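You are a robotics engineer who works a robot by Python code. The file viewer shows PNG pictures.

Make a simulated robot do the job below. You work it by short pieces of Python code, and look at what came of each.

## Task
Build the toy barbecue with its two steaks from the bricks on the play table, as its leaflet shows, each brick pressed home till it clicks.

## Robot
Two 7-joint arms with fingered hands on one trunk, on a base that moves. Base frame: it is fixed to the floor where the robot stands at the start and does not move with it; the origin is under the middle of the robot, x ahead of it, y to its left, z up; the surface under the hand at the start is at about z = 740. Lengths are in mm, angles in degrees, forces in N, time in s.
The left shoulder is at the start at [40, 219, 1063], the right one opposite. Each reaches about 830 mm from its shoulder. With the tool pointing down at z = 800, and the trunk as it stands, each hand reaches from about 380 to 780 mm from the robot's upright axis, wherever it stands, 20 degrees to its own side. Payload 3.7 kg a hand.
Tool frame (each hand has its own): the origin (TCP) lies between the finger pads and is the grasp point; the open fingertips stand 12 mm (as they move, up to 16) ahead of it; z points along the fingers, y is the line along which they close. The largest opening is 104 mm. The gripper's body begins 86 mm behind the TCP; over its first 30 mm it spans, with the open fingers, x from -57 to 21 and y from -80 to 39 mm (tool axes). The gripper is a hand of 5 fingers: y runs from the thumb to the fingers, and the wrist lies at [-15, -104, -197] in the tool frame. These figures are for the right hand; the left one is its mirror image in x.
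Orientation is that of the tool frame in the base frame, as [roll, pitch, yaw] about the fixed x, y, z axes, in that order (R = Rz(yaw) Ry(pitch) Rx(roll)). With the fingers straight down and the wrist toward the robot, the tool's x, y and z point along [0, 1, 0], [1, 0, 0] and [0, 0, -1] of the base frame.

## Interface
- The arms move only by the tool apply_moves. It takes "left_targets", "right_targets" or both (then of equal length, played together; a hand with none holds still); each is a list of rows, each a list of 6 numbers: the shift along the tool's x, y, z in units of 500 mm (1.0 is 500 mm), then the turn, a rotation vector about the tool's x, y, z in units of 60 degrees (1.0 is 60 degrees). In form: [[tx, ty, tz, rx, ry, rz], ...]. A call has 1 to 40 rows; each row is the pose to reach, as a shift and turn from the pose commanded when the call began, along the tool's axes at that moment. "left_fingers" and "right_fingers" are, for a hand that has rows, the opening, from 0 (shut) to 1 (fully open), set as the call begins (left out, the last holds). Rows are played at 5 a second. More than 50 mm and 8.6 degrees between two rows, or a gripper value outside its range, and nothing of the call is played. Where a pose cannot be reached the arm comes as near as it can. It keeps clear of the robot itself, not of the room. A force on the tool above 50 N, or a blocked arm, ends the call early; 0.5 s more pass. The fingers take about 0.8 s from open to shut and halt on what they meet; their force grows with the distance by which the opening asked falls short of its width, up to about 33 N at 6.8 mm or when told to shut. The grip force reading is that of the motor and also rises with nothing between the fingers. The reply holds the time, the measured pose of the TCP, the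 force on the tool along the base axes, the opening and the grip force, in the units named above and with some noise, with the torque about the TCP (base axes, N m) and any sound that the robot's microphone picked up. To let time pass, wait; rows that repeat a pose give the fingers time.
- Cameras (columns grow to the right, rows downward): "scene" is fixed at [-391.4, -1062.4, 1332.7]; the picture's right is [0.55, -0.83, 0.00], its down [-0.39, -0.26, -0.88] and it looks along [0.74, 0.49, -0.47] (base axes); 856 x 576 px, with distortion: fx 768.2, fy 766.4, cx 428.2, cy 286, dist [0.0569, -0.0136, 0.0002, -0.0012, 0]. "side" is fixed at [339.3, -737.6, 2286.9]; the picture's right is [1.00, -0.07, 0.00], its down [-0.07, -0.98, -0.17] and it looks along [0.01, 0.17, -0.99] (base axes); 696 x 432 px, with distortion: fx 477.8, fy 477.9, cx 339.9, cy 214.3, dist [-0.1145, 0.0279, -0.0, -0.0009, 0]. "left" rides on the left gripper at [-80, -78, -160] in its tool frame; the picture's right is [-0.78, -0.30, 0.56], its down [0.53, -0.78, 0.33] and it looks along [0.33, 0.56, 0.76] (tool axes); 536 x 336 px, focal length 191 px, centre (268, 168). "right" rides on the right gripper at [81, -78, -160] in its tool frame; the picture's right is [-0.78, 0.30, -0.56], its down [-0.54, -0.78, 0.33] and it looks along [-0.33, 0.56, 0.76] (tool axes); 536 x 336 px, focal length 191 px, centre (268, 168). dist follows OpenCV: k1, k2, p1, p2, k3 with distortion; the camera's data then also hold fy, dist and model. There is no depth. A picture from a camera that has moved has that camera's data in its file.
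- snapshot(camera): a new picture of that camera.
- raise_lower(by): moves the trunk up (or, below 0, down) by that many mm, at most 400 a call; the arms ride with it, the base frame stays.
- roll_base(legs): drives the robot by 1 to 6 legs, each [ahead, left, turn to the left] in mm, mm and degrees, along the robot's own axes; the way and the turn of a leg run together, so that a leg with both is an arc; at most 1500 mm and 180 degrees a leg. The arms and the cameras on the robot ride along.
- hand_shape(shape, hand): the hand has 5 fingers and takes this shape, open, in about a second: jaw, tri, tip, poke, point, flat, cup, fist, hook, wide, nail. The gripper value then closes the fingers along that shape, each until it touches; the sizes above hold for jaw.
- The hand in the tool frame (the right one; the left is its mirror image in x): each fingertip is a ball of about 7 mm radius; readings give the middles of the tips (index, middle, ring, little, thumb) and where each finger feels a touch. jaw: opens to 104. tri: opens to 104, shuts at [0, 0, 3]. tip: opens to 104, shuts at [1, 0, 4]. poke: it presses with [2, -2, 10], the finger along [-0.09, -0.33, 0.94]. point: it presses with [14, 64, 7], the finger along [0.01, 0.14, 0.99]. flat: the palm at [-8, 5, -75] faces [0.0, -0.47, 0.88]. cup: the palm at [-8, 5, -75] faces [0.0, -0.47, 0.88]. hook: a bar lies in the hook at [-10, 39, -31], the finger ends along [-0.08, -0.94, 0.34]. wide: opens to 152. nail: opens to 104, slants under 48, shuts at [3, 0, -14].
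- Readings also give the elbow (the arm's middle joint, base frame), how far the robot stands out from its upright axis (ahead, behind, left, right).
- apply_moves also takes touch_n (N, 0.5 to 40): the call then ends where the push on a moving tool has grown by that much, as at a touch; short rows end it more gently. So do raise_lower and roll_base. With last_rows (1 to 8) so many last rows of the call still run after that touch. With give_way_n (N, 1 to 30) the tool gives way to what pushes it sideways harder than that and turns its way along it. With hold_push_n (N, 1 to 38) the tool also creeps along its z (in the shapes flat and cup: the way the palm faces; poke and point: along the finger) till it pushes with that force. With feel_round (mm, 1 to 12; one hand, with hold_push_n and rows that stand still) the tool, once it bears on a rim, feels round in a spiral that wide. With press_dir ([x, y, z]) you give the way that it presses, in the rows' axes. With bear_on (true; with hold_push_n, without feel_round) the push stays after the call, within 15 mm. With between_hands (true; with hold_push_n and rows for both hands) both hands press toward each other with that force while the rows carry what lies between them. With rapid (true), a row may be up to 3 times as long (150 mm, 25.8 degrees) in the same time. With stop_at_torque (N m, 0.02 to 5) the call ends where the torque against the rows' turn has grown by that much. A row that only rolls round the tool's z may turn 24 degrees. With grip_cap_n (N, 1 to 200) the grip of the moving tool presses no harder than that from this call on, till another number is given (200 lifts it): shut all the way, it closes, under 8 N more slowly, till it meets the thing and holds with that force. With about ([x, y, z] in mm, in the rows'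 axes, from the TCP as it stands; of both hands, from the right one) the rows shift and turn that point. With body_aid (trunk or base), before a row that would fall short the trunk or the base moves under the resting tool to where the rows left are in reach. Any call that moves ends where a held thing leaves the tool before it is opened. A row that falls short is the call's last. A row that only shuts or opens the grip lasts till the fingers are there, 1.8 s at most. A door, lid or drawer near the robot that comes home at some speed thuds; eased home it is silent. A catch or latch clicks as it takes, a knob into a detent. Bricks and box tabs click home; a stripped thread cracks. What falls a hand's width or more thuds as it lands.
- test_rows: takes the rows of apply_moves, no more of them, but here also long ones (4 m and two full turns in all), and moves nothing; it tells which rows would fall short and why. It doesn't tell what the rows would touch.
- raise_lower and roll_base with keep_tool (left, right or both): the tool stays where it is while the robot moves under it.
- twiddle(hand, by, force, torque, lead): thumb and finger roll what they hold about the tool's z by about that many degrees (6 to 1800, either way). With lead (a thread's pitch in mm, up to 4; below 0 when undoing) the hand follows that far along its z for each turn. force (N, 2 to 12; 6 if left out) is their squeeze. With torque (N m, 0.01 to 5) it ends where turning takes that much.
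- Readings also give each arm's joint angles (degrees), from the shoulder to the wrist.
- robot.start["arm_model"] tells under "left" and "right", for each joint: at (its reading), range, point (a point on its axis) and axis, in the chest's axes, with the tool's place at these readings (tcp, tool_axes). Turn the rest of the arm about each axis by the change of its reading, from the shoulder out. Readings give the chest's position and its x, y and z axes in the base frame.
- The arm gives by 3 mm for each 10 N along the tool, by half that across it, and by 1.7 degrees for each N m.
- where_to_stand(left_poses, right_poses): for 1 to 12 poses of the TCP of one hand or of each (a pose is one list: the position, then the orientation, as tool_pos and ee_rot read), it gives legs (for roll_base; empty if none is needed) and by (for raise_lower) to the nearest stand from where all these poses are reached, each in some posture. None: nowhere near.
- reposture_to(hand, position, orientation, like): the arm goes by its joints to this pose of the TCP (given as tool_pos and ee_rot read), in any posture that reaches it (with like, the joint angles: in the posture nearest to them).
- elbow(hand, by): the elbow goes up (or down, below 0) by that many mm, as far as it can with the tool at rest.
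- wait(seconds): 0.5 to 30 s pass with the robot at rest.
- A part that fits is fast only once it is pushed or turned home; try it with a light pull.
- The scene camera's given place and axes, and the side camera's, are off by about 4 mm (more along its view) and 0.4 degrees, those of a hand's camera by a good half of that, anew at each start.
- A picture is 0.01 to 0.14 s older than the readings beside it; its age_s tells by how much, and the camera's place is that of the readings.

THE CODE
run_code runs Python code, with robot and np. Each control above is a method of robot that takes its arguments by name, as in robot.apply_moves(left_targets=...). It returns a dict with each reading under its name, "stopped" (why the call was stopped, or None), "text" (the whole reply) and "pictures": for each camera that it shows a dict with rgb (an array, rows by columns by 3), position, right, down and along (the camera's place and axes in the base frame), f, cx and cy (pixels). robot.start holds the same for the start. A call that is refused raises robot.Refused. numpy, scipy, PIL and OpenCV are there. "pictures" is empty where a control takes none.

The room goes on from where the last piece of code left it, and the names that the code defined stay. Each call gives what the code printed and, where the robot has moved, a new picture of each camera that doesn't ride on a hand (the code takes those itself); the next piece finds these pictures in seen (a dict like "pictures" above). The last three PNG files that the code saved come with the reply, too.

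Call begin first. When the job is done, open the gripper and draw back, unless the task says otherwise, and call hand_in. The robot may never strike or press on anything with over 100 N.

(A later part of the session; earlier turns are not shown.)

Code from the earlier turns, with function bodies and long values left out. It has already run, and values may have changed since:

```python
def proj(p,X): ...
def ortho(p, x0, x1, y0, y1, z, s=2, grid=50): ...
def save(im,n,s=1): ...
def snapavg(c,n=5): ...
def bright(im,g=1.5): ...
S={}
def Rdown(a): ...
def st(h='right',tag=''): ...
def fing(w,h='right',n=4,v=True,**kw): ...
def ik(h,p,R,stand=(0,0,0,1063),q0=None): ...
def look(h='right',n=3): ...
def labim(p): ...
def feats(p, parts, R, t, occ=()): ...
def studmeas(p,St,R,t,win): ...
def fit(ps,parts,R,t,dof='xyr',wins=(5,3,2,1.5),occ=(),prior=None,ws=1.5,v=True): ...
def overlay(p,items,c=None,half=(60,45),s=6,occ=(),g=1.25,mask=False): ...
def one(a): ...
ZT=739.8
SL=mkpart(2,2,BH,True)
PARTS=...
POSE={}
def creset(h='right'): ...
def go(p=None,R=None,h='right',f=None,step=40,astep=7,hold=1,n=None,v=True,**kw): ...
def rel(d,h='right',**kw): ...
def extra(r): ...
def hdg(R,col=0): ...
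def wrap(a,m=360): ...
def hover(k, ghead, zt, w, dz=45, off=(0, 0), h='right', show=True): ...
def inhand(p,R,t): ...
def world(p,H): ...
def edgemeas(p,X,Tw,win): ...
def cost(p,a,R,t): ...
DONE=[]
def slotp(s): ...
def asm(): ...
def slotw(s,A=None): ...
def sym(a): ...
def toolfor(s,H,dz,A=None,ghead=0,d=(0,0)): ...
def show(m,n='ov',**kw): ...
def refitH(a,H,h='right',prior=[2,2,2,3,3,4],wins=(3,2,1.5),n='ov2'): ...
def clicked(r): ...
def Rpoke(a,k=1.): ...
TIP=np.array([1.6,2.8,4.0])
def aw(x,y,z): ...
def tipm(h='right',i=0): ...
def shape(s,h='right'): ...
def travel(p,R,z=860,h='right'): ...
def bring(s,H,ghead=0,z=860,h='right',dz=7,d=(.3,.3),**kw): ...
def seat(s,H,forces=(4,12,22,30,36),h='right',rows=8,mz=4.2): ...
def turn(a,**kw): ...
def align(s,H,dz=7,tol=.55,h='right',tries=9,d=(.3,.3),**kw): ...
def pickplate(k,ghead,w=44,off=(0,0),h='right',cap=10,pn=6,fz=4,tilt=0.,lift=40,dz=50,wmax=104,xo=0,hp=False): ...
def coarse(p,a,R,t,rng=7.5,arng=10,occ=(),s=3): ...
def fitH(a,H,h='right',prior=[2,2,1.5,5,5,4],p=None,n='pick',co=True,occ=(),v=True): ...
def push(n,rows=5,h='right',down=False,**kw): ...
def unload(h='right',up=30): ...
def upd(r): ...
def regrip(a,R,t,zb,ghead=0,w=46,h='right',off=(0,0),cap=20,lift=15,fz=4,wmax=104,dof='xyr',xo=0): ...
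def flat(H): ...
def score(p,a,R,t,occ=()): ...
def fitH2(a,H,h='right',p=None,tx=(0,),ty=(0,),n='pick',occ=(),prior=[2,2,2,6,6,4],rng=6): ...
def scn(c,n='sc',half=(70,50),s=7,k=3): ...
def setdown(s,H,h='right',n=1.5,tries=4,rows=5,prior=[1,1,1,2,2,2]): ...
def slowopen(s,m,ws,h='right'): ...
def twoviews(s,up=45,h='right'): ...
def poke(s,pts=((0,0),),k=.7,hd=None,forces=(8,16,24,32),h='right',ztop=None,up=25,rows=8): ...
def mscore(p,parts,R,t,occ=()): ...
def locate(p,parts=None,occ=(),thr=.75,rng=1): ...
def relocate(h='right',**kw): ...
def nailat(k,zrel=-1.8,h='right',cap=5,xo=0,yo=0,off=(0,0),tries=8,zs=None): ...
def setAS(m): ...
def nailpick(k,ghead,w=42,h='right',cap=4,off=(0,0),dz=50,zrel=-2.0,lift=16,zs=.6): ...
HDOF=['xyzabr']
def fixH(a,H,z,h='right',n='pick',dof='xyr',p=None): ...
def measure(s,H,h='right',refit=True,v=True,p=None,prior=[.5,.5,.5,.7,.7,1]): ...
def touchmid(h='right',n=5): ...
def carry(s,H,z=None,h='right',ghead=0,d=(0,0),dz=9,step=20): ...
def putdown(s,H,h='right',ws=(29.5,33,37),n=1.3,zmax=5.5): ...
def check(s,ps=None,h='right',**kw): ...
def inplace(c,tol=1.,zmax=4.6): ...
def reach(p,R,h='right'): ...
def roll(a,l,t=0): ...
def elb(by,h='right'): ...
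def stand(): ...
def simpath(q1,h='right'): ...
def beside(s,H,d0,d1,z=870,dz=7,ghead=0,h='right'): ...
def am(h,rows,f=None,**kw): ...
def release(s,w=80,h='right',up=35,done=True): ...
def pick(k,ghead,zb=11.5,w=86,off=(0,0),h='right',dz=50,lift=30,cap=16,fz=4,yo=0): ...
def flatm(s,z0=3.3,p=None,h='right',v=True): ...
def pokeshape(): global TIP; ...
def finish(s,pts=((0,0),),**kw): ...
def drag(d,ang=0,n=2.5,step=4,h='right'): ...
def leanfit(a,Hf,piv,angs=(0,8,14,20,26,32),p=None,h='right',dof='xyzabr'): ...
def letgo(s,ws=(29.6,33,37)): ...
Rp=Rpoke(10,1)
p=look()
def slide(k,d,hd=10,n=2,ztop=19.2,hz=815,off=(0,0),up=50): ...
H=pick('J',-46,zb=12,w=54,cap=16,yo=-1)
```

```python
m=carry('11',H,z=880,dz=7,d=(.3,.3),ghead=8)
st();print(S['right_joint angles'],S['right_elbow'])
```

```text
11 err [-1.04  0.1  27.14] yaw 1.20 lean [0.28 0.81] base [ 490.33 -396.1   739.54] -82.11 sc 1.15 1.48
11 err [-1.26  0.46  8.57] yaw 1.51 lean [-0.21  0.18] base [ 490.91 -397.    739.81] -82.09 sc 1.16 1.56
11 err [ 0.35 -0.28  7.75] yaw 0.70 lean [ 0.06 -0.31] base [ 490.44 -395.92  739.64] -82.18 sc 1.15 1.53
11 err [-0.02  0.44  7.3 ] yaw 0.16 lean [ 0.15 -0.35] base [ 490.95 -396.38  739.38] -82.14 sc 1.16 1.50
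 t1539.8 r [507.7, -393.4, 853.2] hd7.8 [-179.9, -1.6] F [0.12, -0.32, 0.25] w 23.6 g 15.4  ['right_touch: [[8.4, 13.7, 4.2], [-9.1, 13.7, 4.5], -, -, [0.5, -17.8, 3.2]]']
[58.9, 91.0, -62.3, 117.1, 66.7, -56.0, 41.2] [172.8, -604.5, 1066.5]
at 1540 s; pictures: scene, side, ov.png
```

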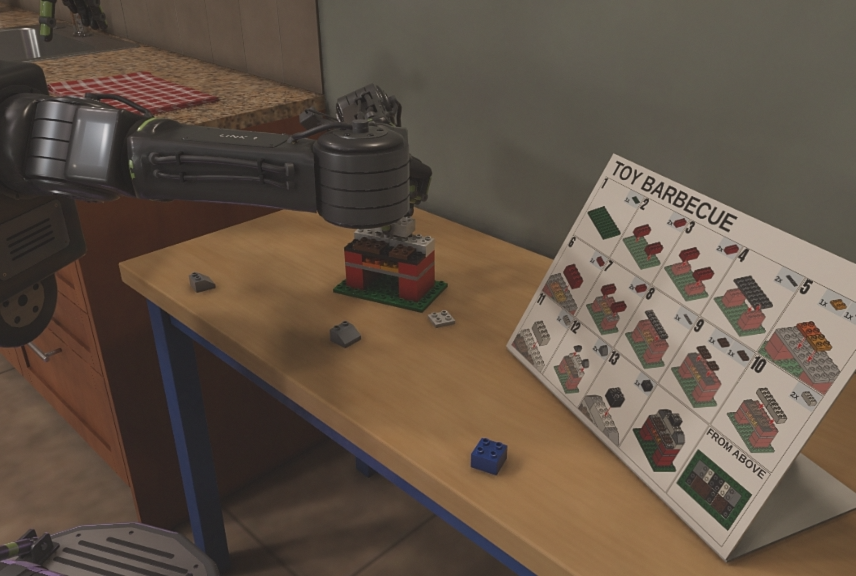

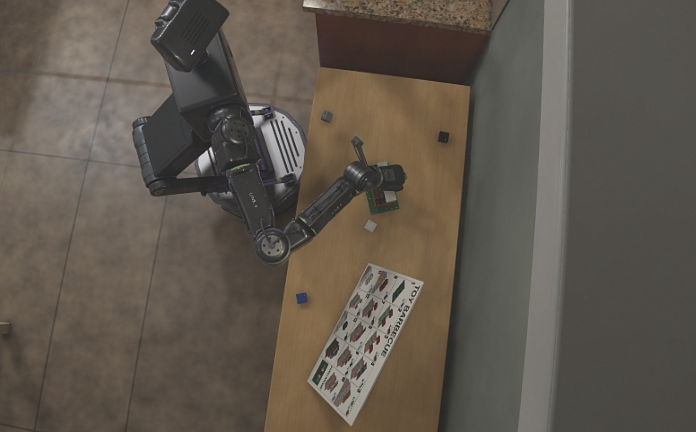

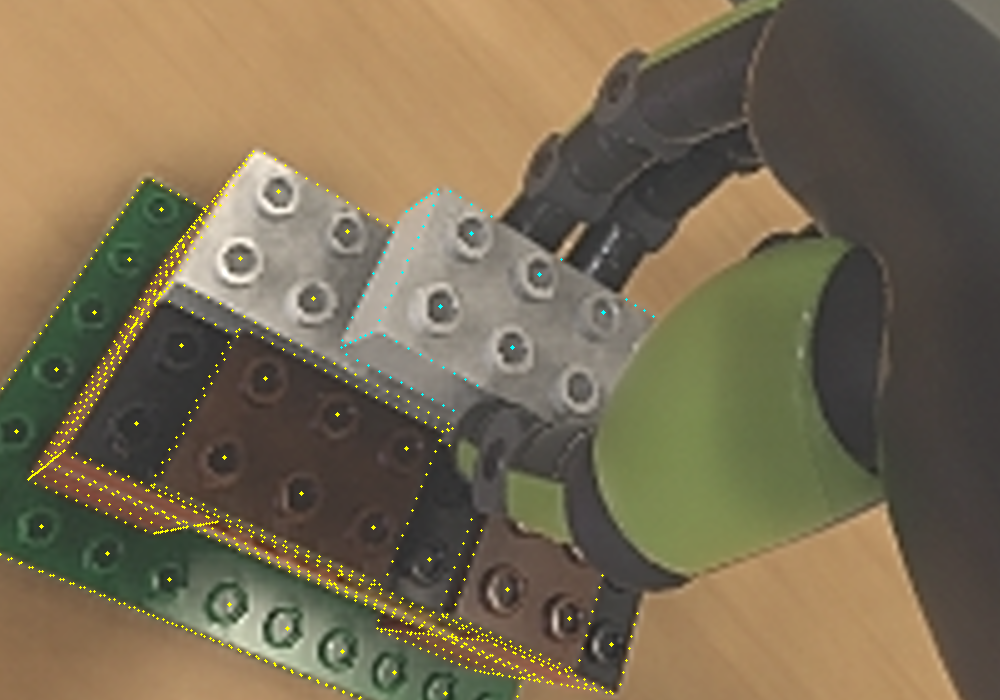

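```python
ok=seat('11',H,forces=(3,10,17));print(ok)
if not ok and measure('11',H,prior=[1,1,2,2,2,2])['e'][2]<4:
    r=am('right',[[0]*6]*4,0,grip_cap_n=24,hold_push_n=16);st()
    ok=seat('11',H,forces=(24,30));print(ok)
```

```text
push3 t1541.6 r [509.0, -393.2, 848.3] hd7.9 [-180.0, -1.5] F [0.16, 0.03, 1.31] w 23.3 g 16.0  ['right_touch: [[7.2, 14.4, 3.6], [-9.1, 14.0, 4.4], -, -, [0.0, -17.4, 3.3]]']
11 err [1.04 1.14 1.78] yaw 0.20 lean [-1.1 -0.3] base [ 490.99 -396.08  739.92] -81.92 sc 1.16 1.53
push10 t1543.5 r [507.5, -393.5, 848.2] hd7.8 [179.7, -1.5] F [0.19, 0.0, 8.39] w 24.3 g 16.7  ['right_touch: [[7.9, 14.0, 3.9], [-8.5, 14.0, 4.1], -, -, [0.0, -17.9, 3.4]]']
11 err [1.04 0.95 1.61] yaw 0.28 lean [-1.09 -0.06] base [ 489.94 -396.04  740.48] -82.02 sc 1.19 1.54
push17 t1545.5 r [508.9, -393.3, 846.2] hd7.8 [179.4, -1.4] F [-0.08, -1.17, 15.54] w 25.7 g 16.0  ['right_touch: [[7.4, 13.8, 3.8], [-9.2, 13.8, 3.3], -, -, [0.3, -17.9, 2.9]]']
11 err [1.   1.22 1.02] yaw 0.40 lean [-1.02 -0.39] base [ 490.76 -396.22  739.88] -82.00 sc 1.18 1.59
False
11 err [1.02 1.24 0.99] yaw 0.41 lean [-1.01 -0.41] base [ 490.75 -396.23  739.88] -82.02 sc 1.18 1.59
 t1546.5 r [508.8, -393.5, 846.1] hd7.8 [179.4, -1.4] F [-0.44, -1.16, 16.0] w 23.6 g 23.6  ['right_touch: [[8.8, 14.0, 3.5], [-9.1, 14.3, 2.6], -, -, [0.2, -17.0, 2.8]]']
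   >> 1548.3 heard: click
push24 t1548.3 r [509.4, -392.4, 842.6] hd7.7 [179.1, -1.3] F [-0.96, -2.02, 20.97] w 23.3 g 23.9  ['right_touch: [[9.8, 13.1, 3.8], [-10.0, 13.9, 2.1], -, -, [-1.0, -17.5, 2.3]]', 'heard: click']
11 err [ 0.91  1.47 -2.3 ] yaw 0.71 lean [-0.35 -0.62] base [ 491.49 -395.06  739.74] -81.96 sc 1.10 1.59
True
at 1548 s; pictures: scene, side, ov.png
```

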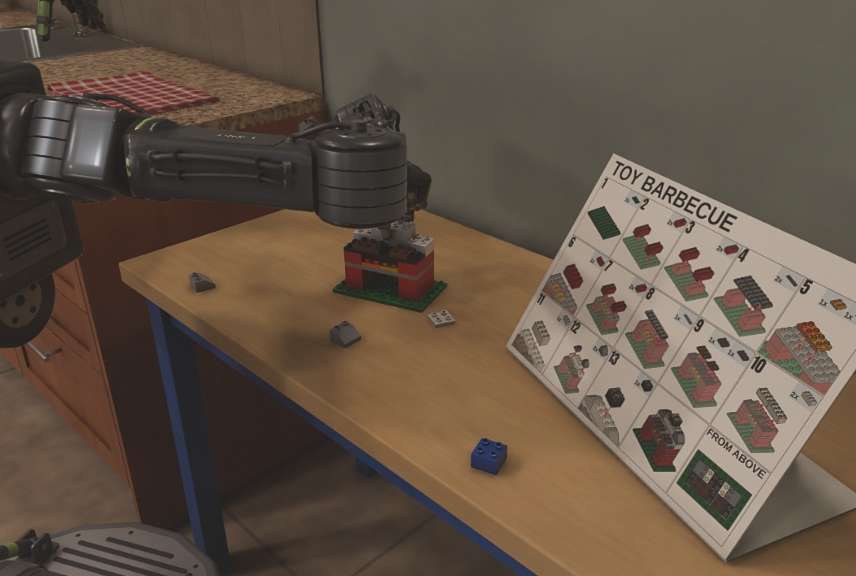

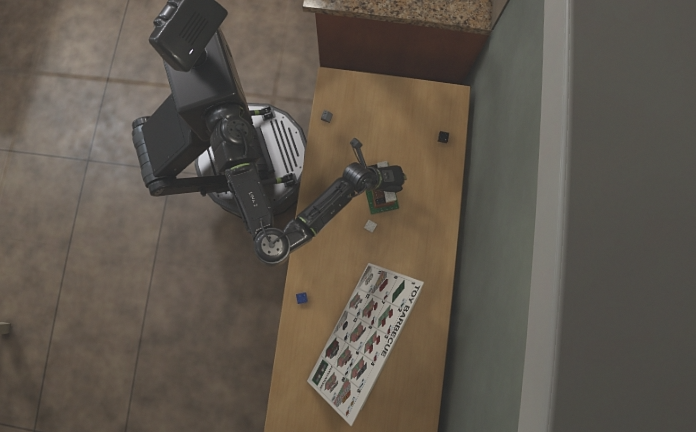

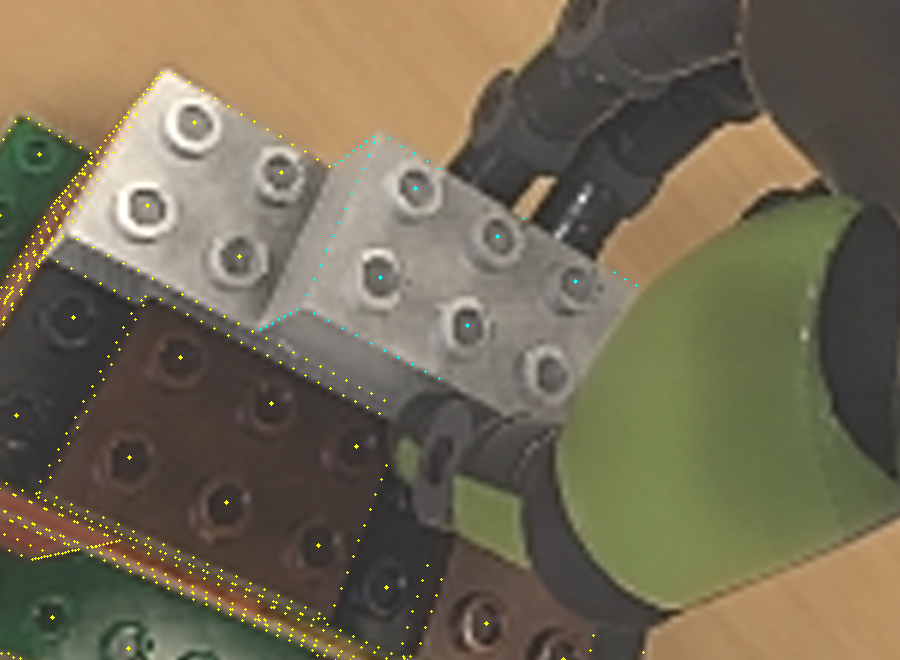

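```python
c=release('11',w=48);print(DONE,S['right_joint angles'])
ps=snapavg('scene',6)
src=np.float32([[612,153],[900,287],[727,560],[507,347]])
save(bright(ps['rgb'][330:545,520:780]),'lf',5)
```

```text
check 11 err [ 0.01 -2.48 -0.58] yaw 0.13 lean [-0.11  5.61] base [ 490.86 -396.12  739.8 ] -81.94 moved 0.2 score [0.86 1.09]
['2a', '2b', '3a', '3b', '4f', '4b', '5o', '5y', '6', '7a', '7b', '8', '9a', '9b', '10a', '10b', '11'] [58.1, 97.6, -55.5, 118.9, 74.5, -58.9, 35.1]
at 1557 s; pictures: scene, side, ov.png, lf.png
```

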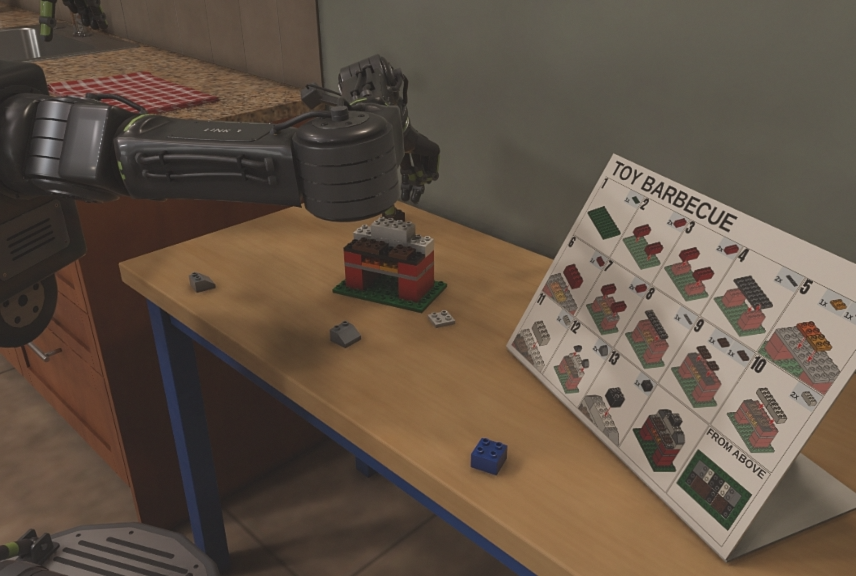

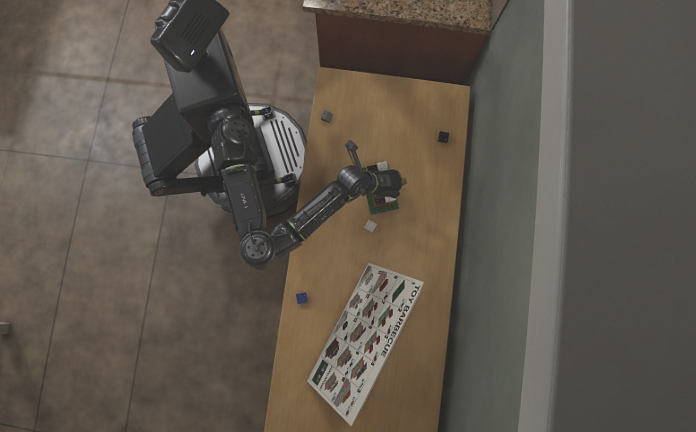

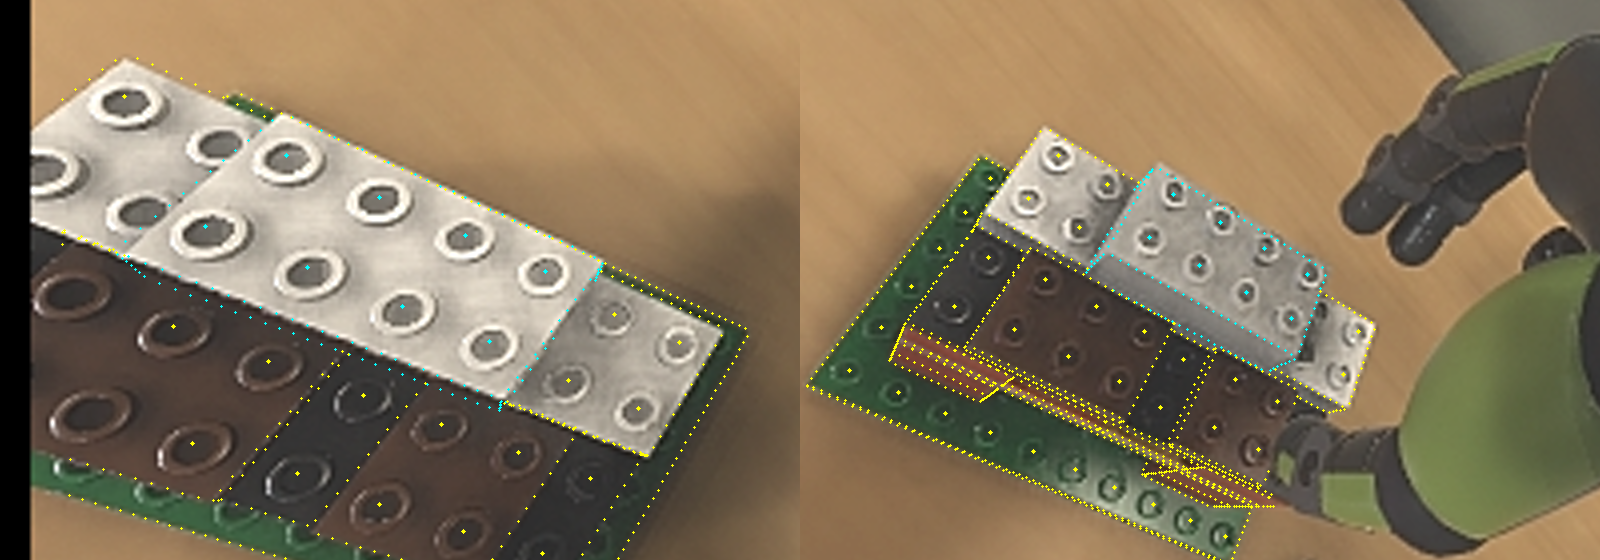

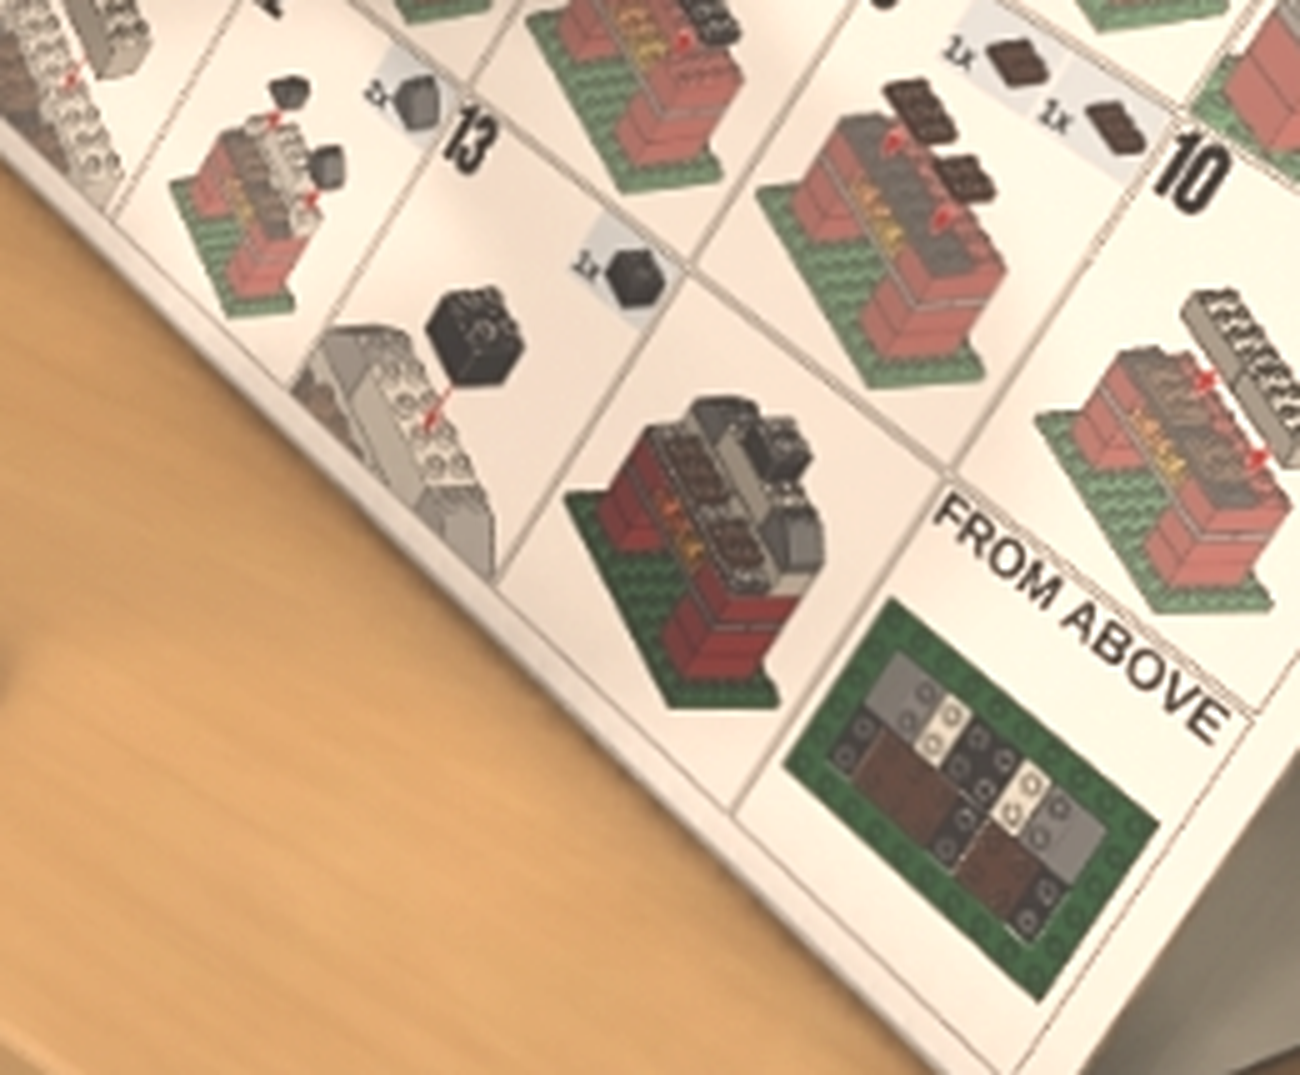

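```python
print({k:(v if np.size(v)<40 else np.shape(v)) for k,v in SL.items() if k not in ('E',)} if isinstance(SL,dict) else SL)
print(S['robot x, y, heading'],POSE['O'][1],hdg(POSE['O'][0]),POSE['P'][1],hdg(POSE['P'][0]))
```

```text
{'nx': 2, 'ny': 2, 'h': 19.2, 'V': array([[-15.9, -15.9,   0. ],
       [-15.9,  15.9,   0. ],
       [ 15.9, -15.9,   0. ],
       [ 15.9,  15.9,   0. ],
       [ 15.9, -15.9,   3.5],
       [ 15.9,  15.9,   3.5],
       [  0. , -15.9,  19.2],
       [  0. ,  15.9,  19.2],
       [-15.9, -15.9,  19.2],
       [-15.9,  15.9,  19.2]]), 'F': array([[ -1.  ,  -0.  ,  -0.  , -15.9 ],
       [  0.  ,  -1.  ,  -0.  , -15.9 ],
       [ -0.  ,  -0.  ,  -1.  ,  -0.  ],
       [ -0.  ,  -0.  ,   1.  , -19.2 ],
       [  0.  ,   1.  ,  -0.  , -15.9 ],
       [  0.7 ,  -0.  ,   0.71, -13.66],
       [  1.  ,  -0.  ,  -0.  , -15.9 ]]), 'P': (128, 3), 'T': (128, 3), 'FI': (128, 2), 'studs': array([[-8. , -8. , 23.8],
       [-8. ,  8. , 23.8]])}
[-16.9, -98.8, 14.6] [ 333.66 -133.55  739.8 ] -23.573514208557494 [ 329.35 -433.6   739.8 ] -96.81145432753516
at 1557 s; pictures: none, as the robot has not moved
```

```python
go([500,-400,915],Rdown(5),v=False)
roll(-110,0,0)
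q0=np.array([45,55,-55,105,35,-80,60.])
for P_,g in [((329,-434),-7),((334,-134),66),((334,-134),20),((334,-134),-24),((420,-190),80),((420,-190),-10),((420,-190),-30)]:
    e,q=ik('right',[*P_,754],Rdown(g),stand(),q0);e2,q2=ik('right',[*P_,805],Rdown(g),stand(),q);print(P_,g,round(e,2),np.round(q),np.round(q2))
print(S['right_joint angles'])
```

```text
[-120.6, -122.8, 14.9] None []
 t1559.6 r [394.6, -430.5, 916.9] hd4.9 [-179.9, 0.4] F [0.3, -0.4, -0.7] w 48.4 g 0.0  
(329, -434) -7 0.0 [ 39.  96. -69. 129.  32. -51.  83.] [ 42. 101. -63. 133.  44. -54.  76.]
(334, -134) 66 0.0 [ 46.  50. -59. 115.  61. -60.   5.] [ 52.  51. -56. 118.  66. -66.   7.]
(334, -134) 20 0.0 [ 47.  43. -65. 124.  27. -84.  65.] [ 52.  43. -61. 127.  35. -91.  64.]
(334, -134) -24 0.0 [  62.   31.  -82.  116.   32. -112.  113.] [  75.   31.  -87.  119.   45. -112.  119.]
(420, -190) 80 0.0 [ 48.  47. -49.  90.  85. -66. -37.] [ 53.  49. -48.  93.  86. -71. -33.]
(420, -190) -10 0.0 [ 49.  41. -60. 109.  25. -94.  78.] [  53.   41.  -57.  112.   30. -100.   76.]
(420, -190) -30 0.0 [  49.   33.  -58.  104.   20. -108.   92.] [  59.   35.  -62.  107.   30. -112.   95.]
[60.0, 91.8, -51.3, 118.8, 71.6, -68.4, 40.4]
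at 1560 s; pictures: scene, side
```

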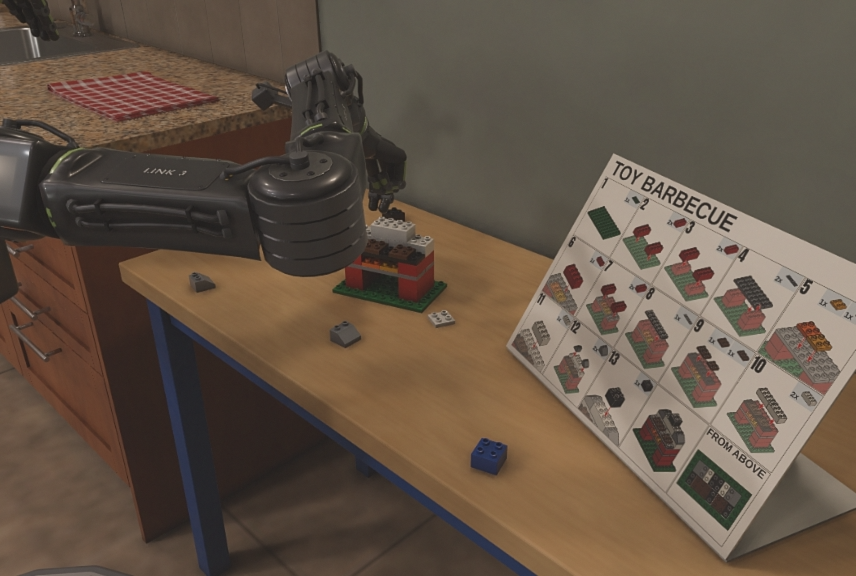

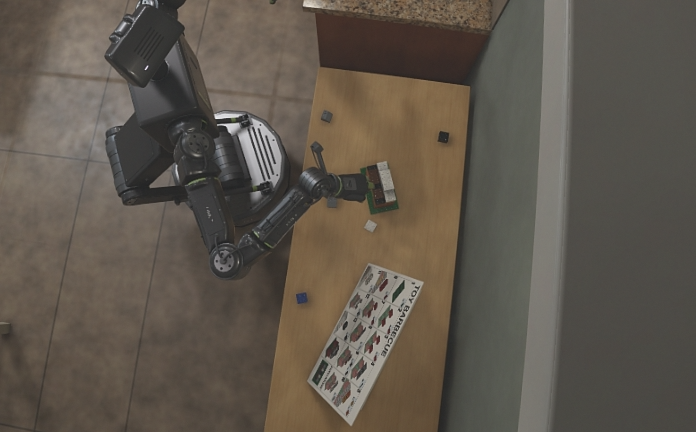

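```python
elb(-70)
go([335,-434,850],Rdown(-7));print(S['right_joint angles'],S['right_elbow'])
H=pick('P',-7,zb=10.3,w=52,cap=12,off=(-4,0),yo=-1)
print(S['right_joint angles'],S['right_elbow'])
```

```text
[109.3, 91.3, -98.9, 118.6, 71.5, -70.5, 39.7] [66.7, -629.0, 1064.2] ['right hand out of reach, approached as far as the arm can: row 1'] None
 t1564.0 r [336.9, -435.1, 848.0] hd-7.0 [179.7, 0.0] F [-0.4, 0.2, 0.3] w 48.4 g 0.1  
[100.8, 100.0, -104.7, 133.6, 53.3, -68.5, 62.4] [20.4, -643.5, 1055.8]
fit [ 329.69 -434.56  739.8 ] ang [  0.     0.   -97.43] n 135 studs 4 med 0.22 p80 0.60
pick err [-0.01 -0.39  1.01]
pick err [ 0.15 -0.27 -0.92]
pick err [-0.55  0.1   1.25]
pick err [ 0.41 -0.93 -0.99]
 t1572.7 r [332.1, -431.0, 753.1] hd-7.2 [-179.9, 0.0] F [0.01, -0.08, 0.34] w 23.7 g 11.6  ['right_touch: [[7.8, 14.2, 3.6], [-8.9, 15.0, 3.2], -, -, [0.5, -16.8, 2.9]]']
H0 [-3.59 -1.92 13.31] [-3.59 -1.12 13.31]
 t1574.0 r [329.4, -431.3, 785.8] hd-7.2 [-180.0, 0.0] F [-0.36, -0.28, -0.1] w 23.7 g 12.2  ['right_touch: [[8.2, 13.5, 4.7], [-8.7, 14.4, 3.7], -, -, [0.4, -17.4, 3.4]]']
H [-3.33 -2.02 11.22] lean [ 1.37 -1.29] yaw -179.7 score 1.09
[93.9, 97.8, -112.3, 132.3, 41.0, -60.6, 71.7] [28.7, -638.0, 1055.2]
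at 1574 s; pictures: scene, side, pick.png
```

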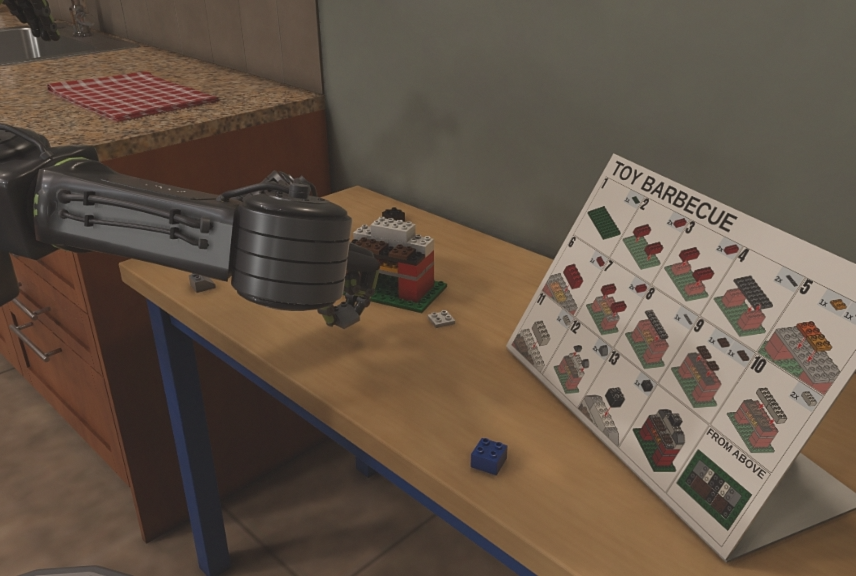

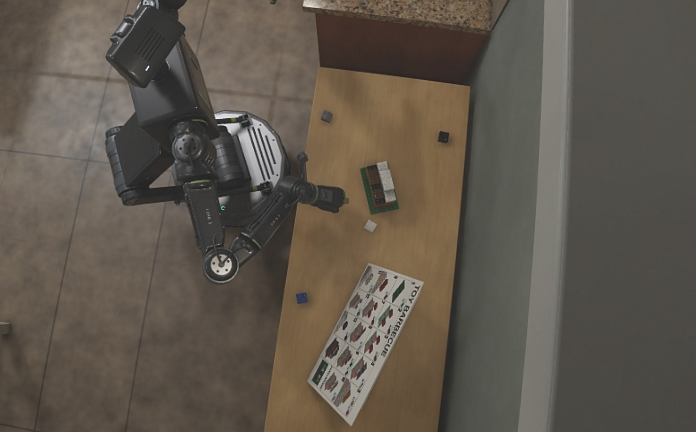

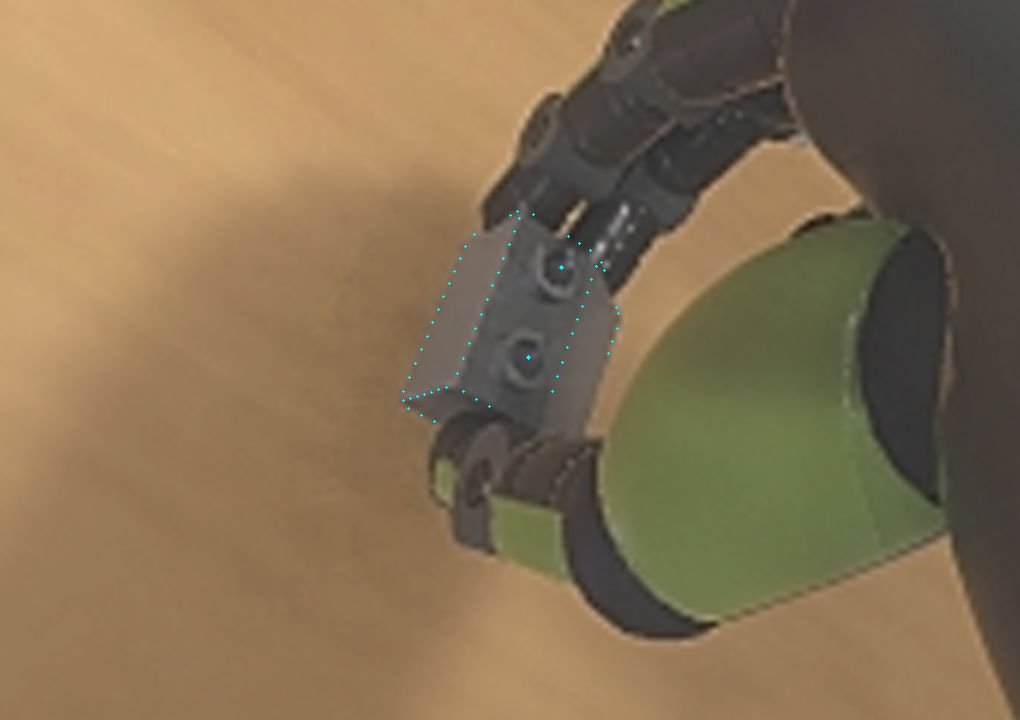

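```python
T=[]
for i in range(6):
    r=upd(robot.wait(seconds=.5));t=r['right_touch'];T.append([t[0],t[1],t[4]])
T=np.mean(T,0);print(T,(T[0,1]+T[1,1])/4+T[2,1]/2)
p=look()
for z in (11,12,13,14):
    Hz=fixH(SL,H,z,p=p,n=None,dof='xyr')
    Hz2=fixH(SL,H,z,p=p,n=None,dof='xyabr')
```

```text
[[  7.87  13.85   4.05]
 [ -9.03  15.25   3.97]
 [  0.05 -17.08   3.12]] -1.2666666666666657
H [-2.9  -2.59 11.  ] lean [-0. -0.] yaw -179.5 score 0.75
H [-3.24 -2.17 11.01] lean [ 1.39 -1.26] yaw -179.5 score 1.06
H [-3.26 -2.13 12.  ] lean [-0. -0.] yaw -179.8 score 0.85
H [-3.67 -1.64 12.01] lean [ 1.4  -1.37] yaw -179.8 score 1.12
H [-3.65 -1.71 13.  ] lean [0. 0.] yaw -179.9 score 0.98
H [-3.89 -1.34 13.01] lean [ 0.93 -1.02] yaw 180.0 score 1.17
H [-4.04 -1.29 14.  ] lean [0. 0.] yaw 180.0 score 1.08
H [-4.18 -1.03 14.01] lean [ 0.63 -0.71] yaw 179.8 score 1.24
at 1577 s; pictures: scene, side
```

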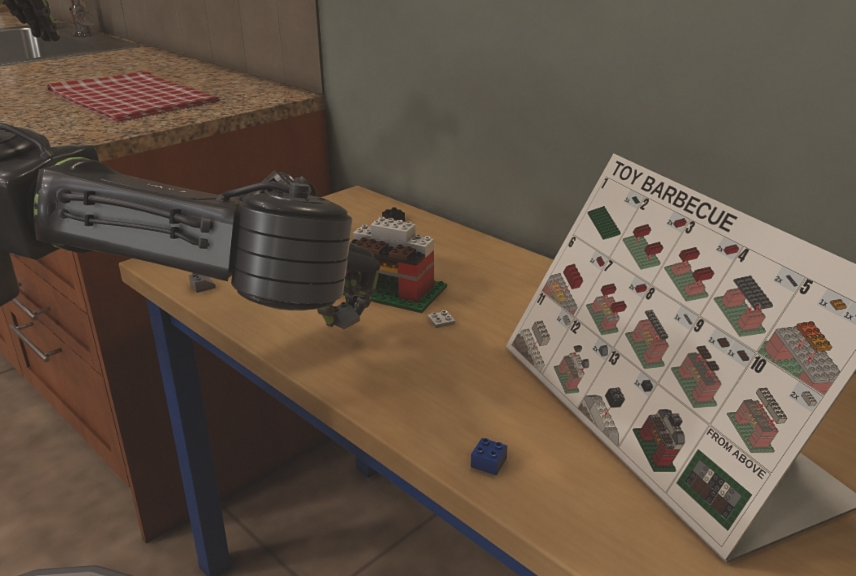

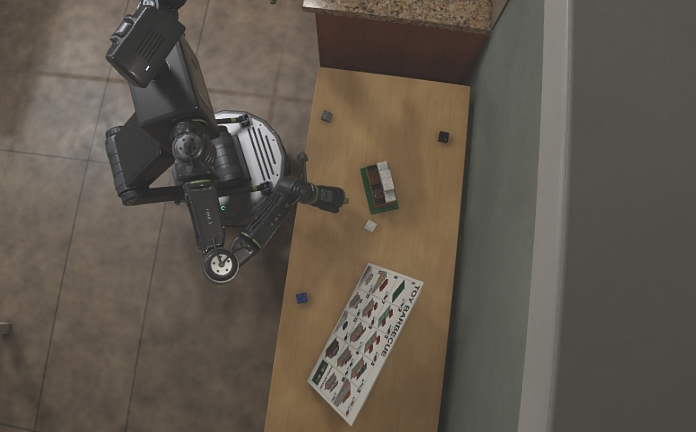

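```python
H=fixH(SL,H,14,p=p,n=None,dof='xyr');HDOF[0]='xyr'
m=beside('12b',H,(3,0),(.6,.2),z=885,dz=7,ghead=8)
st();print(S['right_joint angles'],S['right_elbow'])
```

```text
H [-4.04 -1.29 14.  ] lean [0. 0.] yaw 180.0 score 1.08
12b err [ 1.76  1.77 34.42] yaw -0.78 lean [-0.    0.03] base [ 490.16 -395.87  739.4 ] -81.82 sc 1.29 0.46
12b err [ 2.21 -0.05 28.11] yaw -0.41 lean [0.06 0.04] base [ 490.53 -395.87  739.46] -81.96 sc 1.31 0.44
12b err [ 0.18 -1.29  7.97] yaw -3.86 lean [0.17 0.07] base [ 489.6  -396.89  739.01] -82.00 sc 1.32 0.70
12b err [2.75 0.87 7.64] yaw 5.00 lean [0.17 0.09] base [ 489.95 -395.94  739.97] -81.95 sc 1.29 1.03
12b err [0.95 0.01 6.48] yaw -2.68 lean [-0.08 -0.  ] base [ 490.37 -396.3   739.84] -81.96 sc 1.30 0.90
12b err [ 1.17 -0.56  6.91] yaw -4.10 lean [-0.04  0.14] base [ 491.33 -396.22  738.5 ] -81.98 sc 1.29 0.58
12b err [-0.64  0.72  7.41] yaw 1.21 lean [0.07 0.22] base [ 490.34 -396.48  739.56] -81.93 sc 1.29 1.23
12b err [-0.12  0.11  6.23] yaw -0.96 lean [0.09 0.32] base [ 490.44 -397.44  739.3 ] -81.97 sc 1.29 1.02
12b err [0.21 0.99 7.53] yaw -0.03 lean [0.13 0.3 ] base [ 490.25 -397.17  739.66] -81.98 sc 1.31 1.11
12b err [0.34 0.74 7.1 ] yaw -0.44 lean [0.06 0.31] base [ 490.12 -397.1   739.82] -81.95 sc 1.28 1.18
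 t1591.0 r [515.7, -439.5, 850.5] hd7.8 [-179.7, -0.1] F [-0.12, -0.11, 0.51] w 24.4 g 11.6  ['right_touch: [[8.5, 14.1, 3.6], [-7.7, 13.9, 4.6], -, -, [-0.1, -17.0, 3.0]]']
[94.2, 74.8, -99.7, 89.4, 74.7, -50.7, 28.1] [148.2, -592.0, 1077.6]
at 1591 s; pictures: scene, side, ov.png
```

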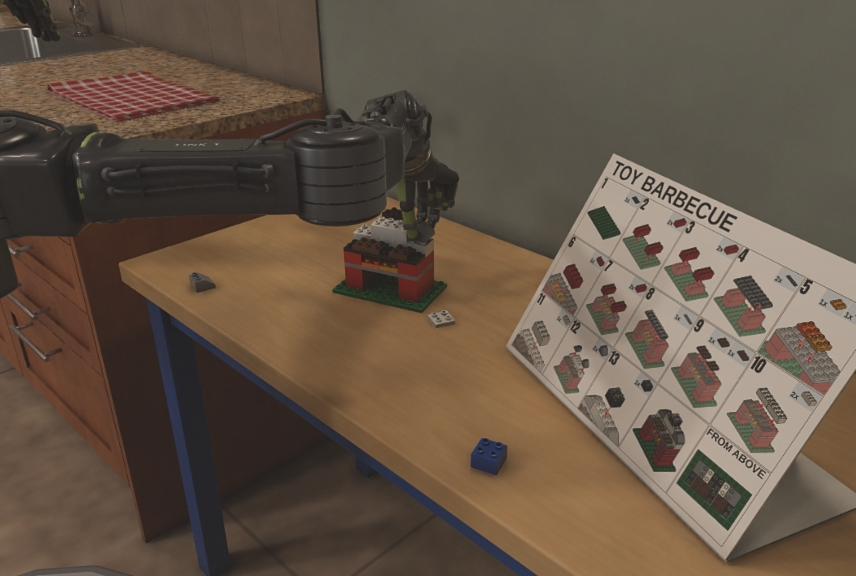

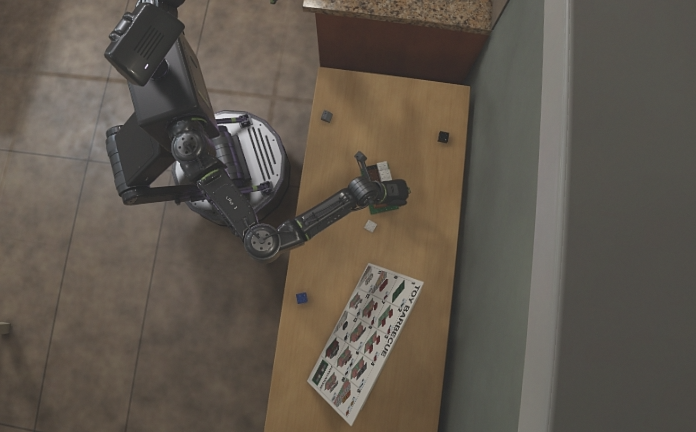

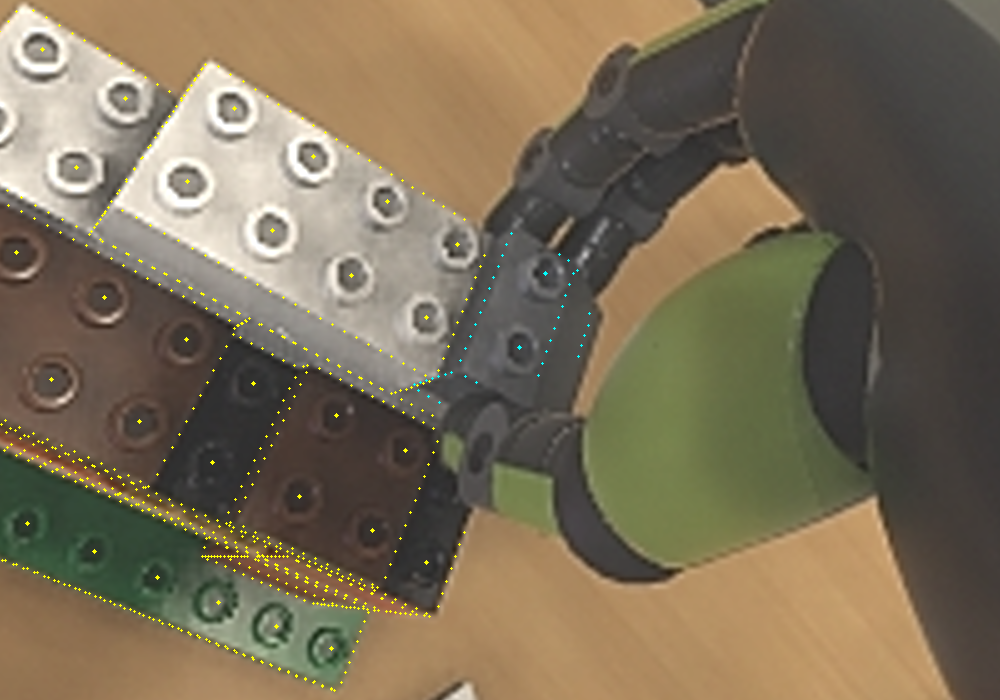

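```python
m=measure('12b',H,refit=False)
assert np.abs(m['e'][:2]).max()<1.3
for n in (3,9,14,18):
    r=push(n,8);m=measure('12b',H,refit=False)
    if clicked(r): print('clicked');break
    if n>=9 and m['e'][2]>3.9: print('not in');break
show(m,half=(70,50),s=8)
```

```text
12b err [1.65 1.49 7.1 ] yaw -0.21 lean [0.06 0.31] base [ 490.12 -397.1   739.82] -81.95 sc 1.28 0.16
Traceback (most recent call last):
  File "code162", line 2, in <module>
    assert np.abs(m['e'][:2]).max()<1.3
           ^^^^^^^^^^^^^^^^^^^^^^^^^^^^
AssertionError
at 1591 s; pictures: none, as the robot has not moved
```

```python
p2=look();uv=proj(p2,world(p2,H)[1]+[0,0,10]).astype(int);print(uv)
def crop(pp,HH):
    return overlay(pp,[(one(SL),*world(pp,HH))],half=(36,36),s=10)
save(np.hstack([crop(p,H),crop(p2,H)]),'o1')
u,v=uv;save(np.hstack([bright(pp['rgb'][v-36:v+36,u-36:u+36]) for pp in (p,p2)]),'o2',10)
T=[]
for i in range(4):
    r=upd(robot.wait(seconds=.5));t=r['right_touch'];T.append([t[0],t[1],t[4]])
T=np.mean(T,0);print(T,(T[0,1]+T[1,1])/4+T[2,1]/2,S['right_mean force'])
```

```text
[262 206]
[[  9.05  14.12   4.08]
 [ -8.05  13.6    3.5 ]
 [  0.88 -17.3    3.23]] -1.71875 [0.18, 0.29, 0.09]
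at 1593 s; pictures: scene, side, o1.png, o2.png
```

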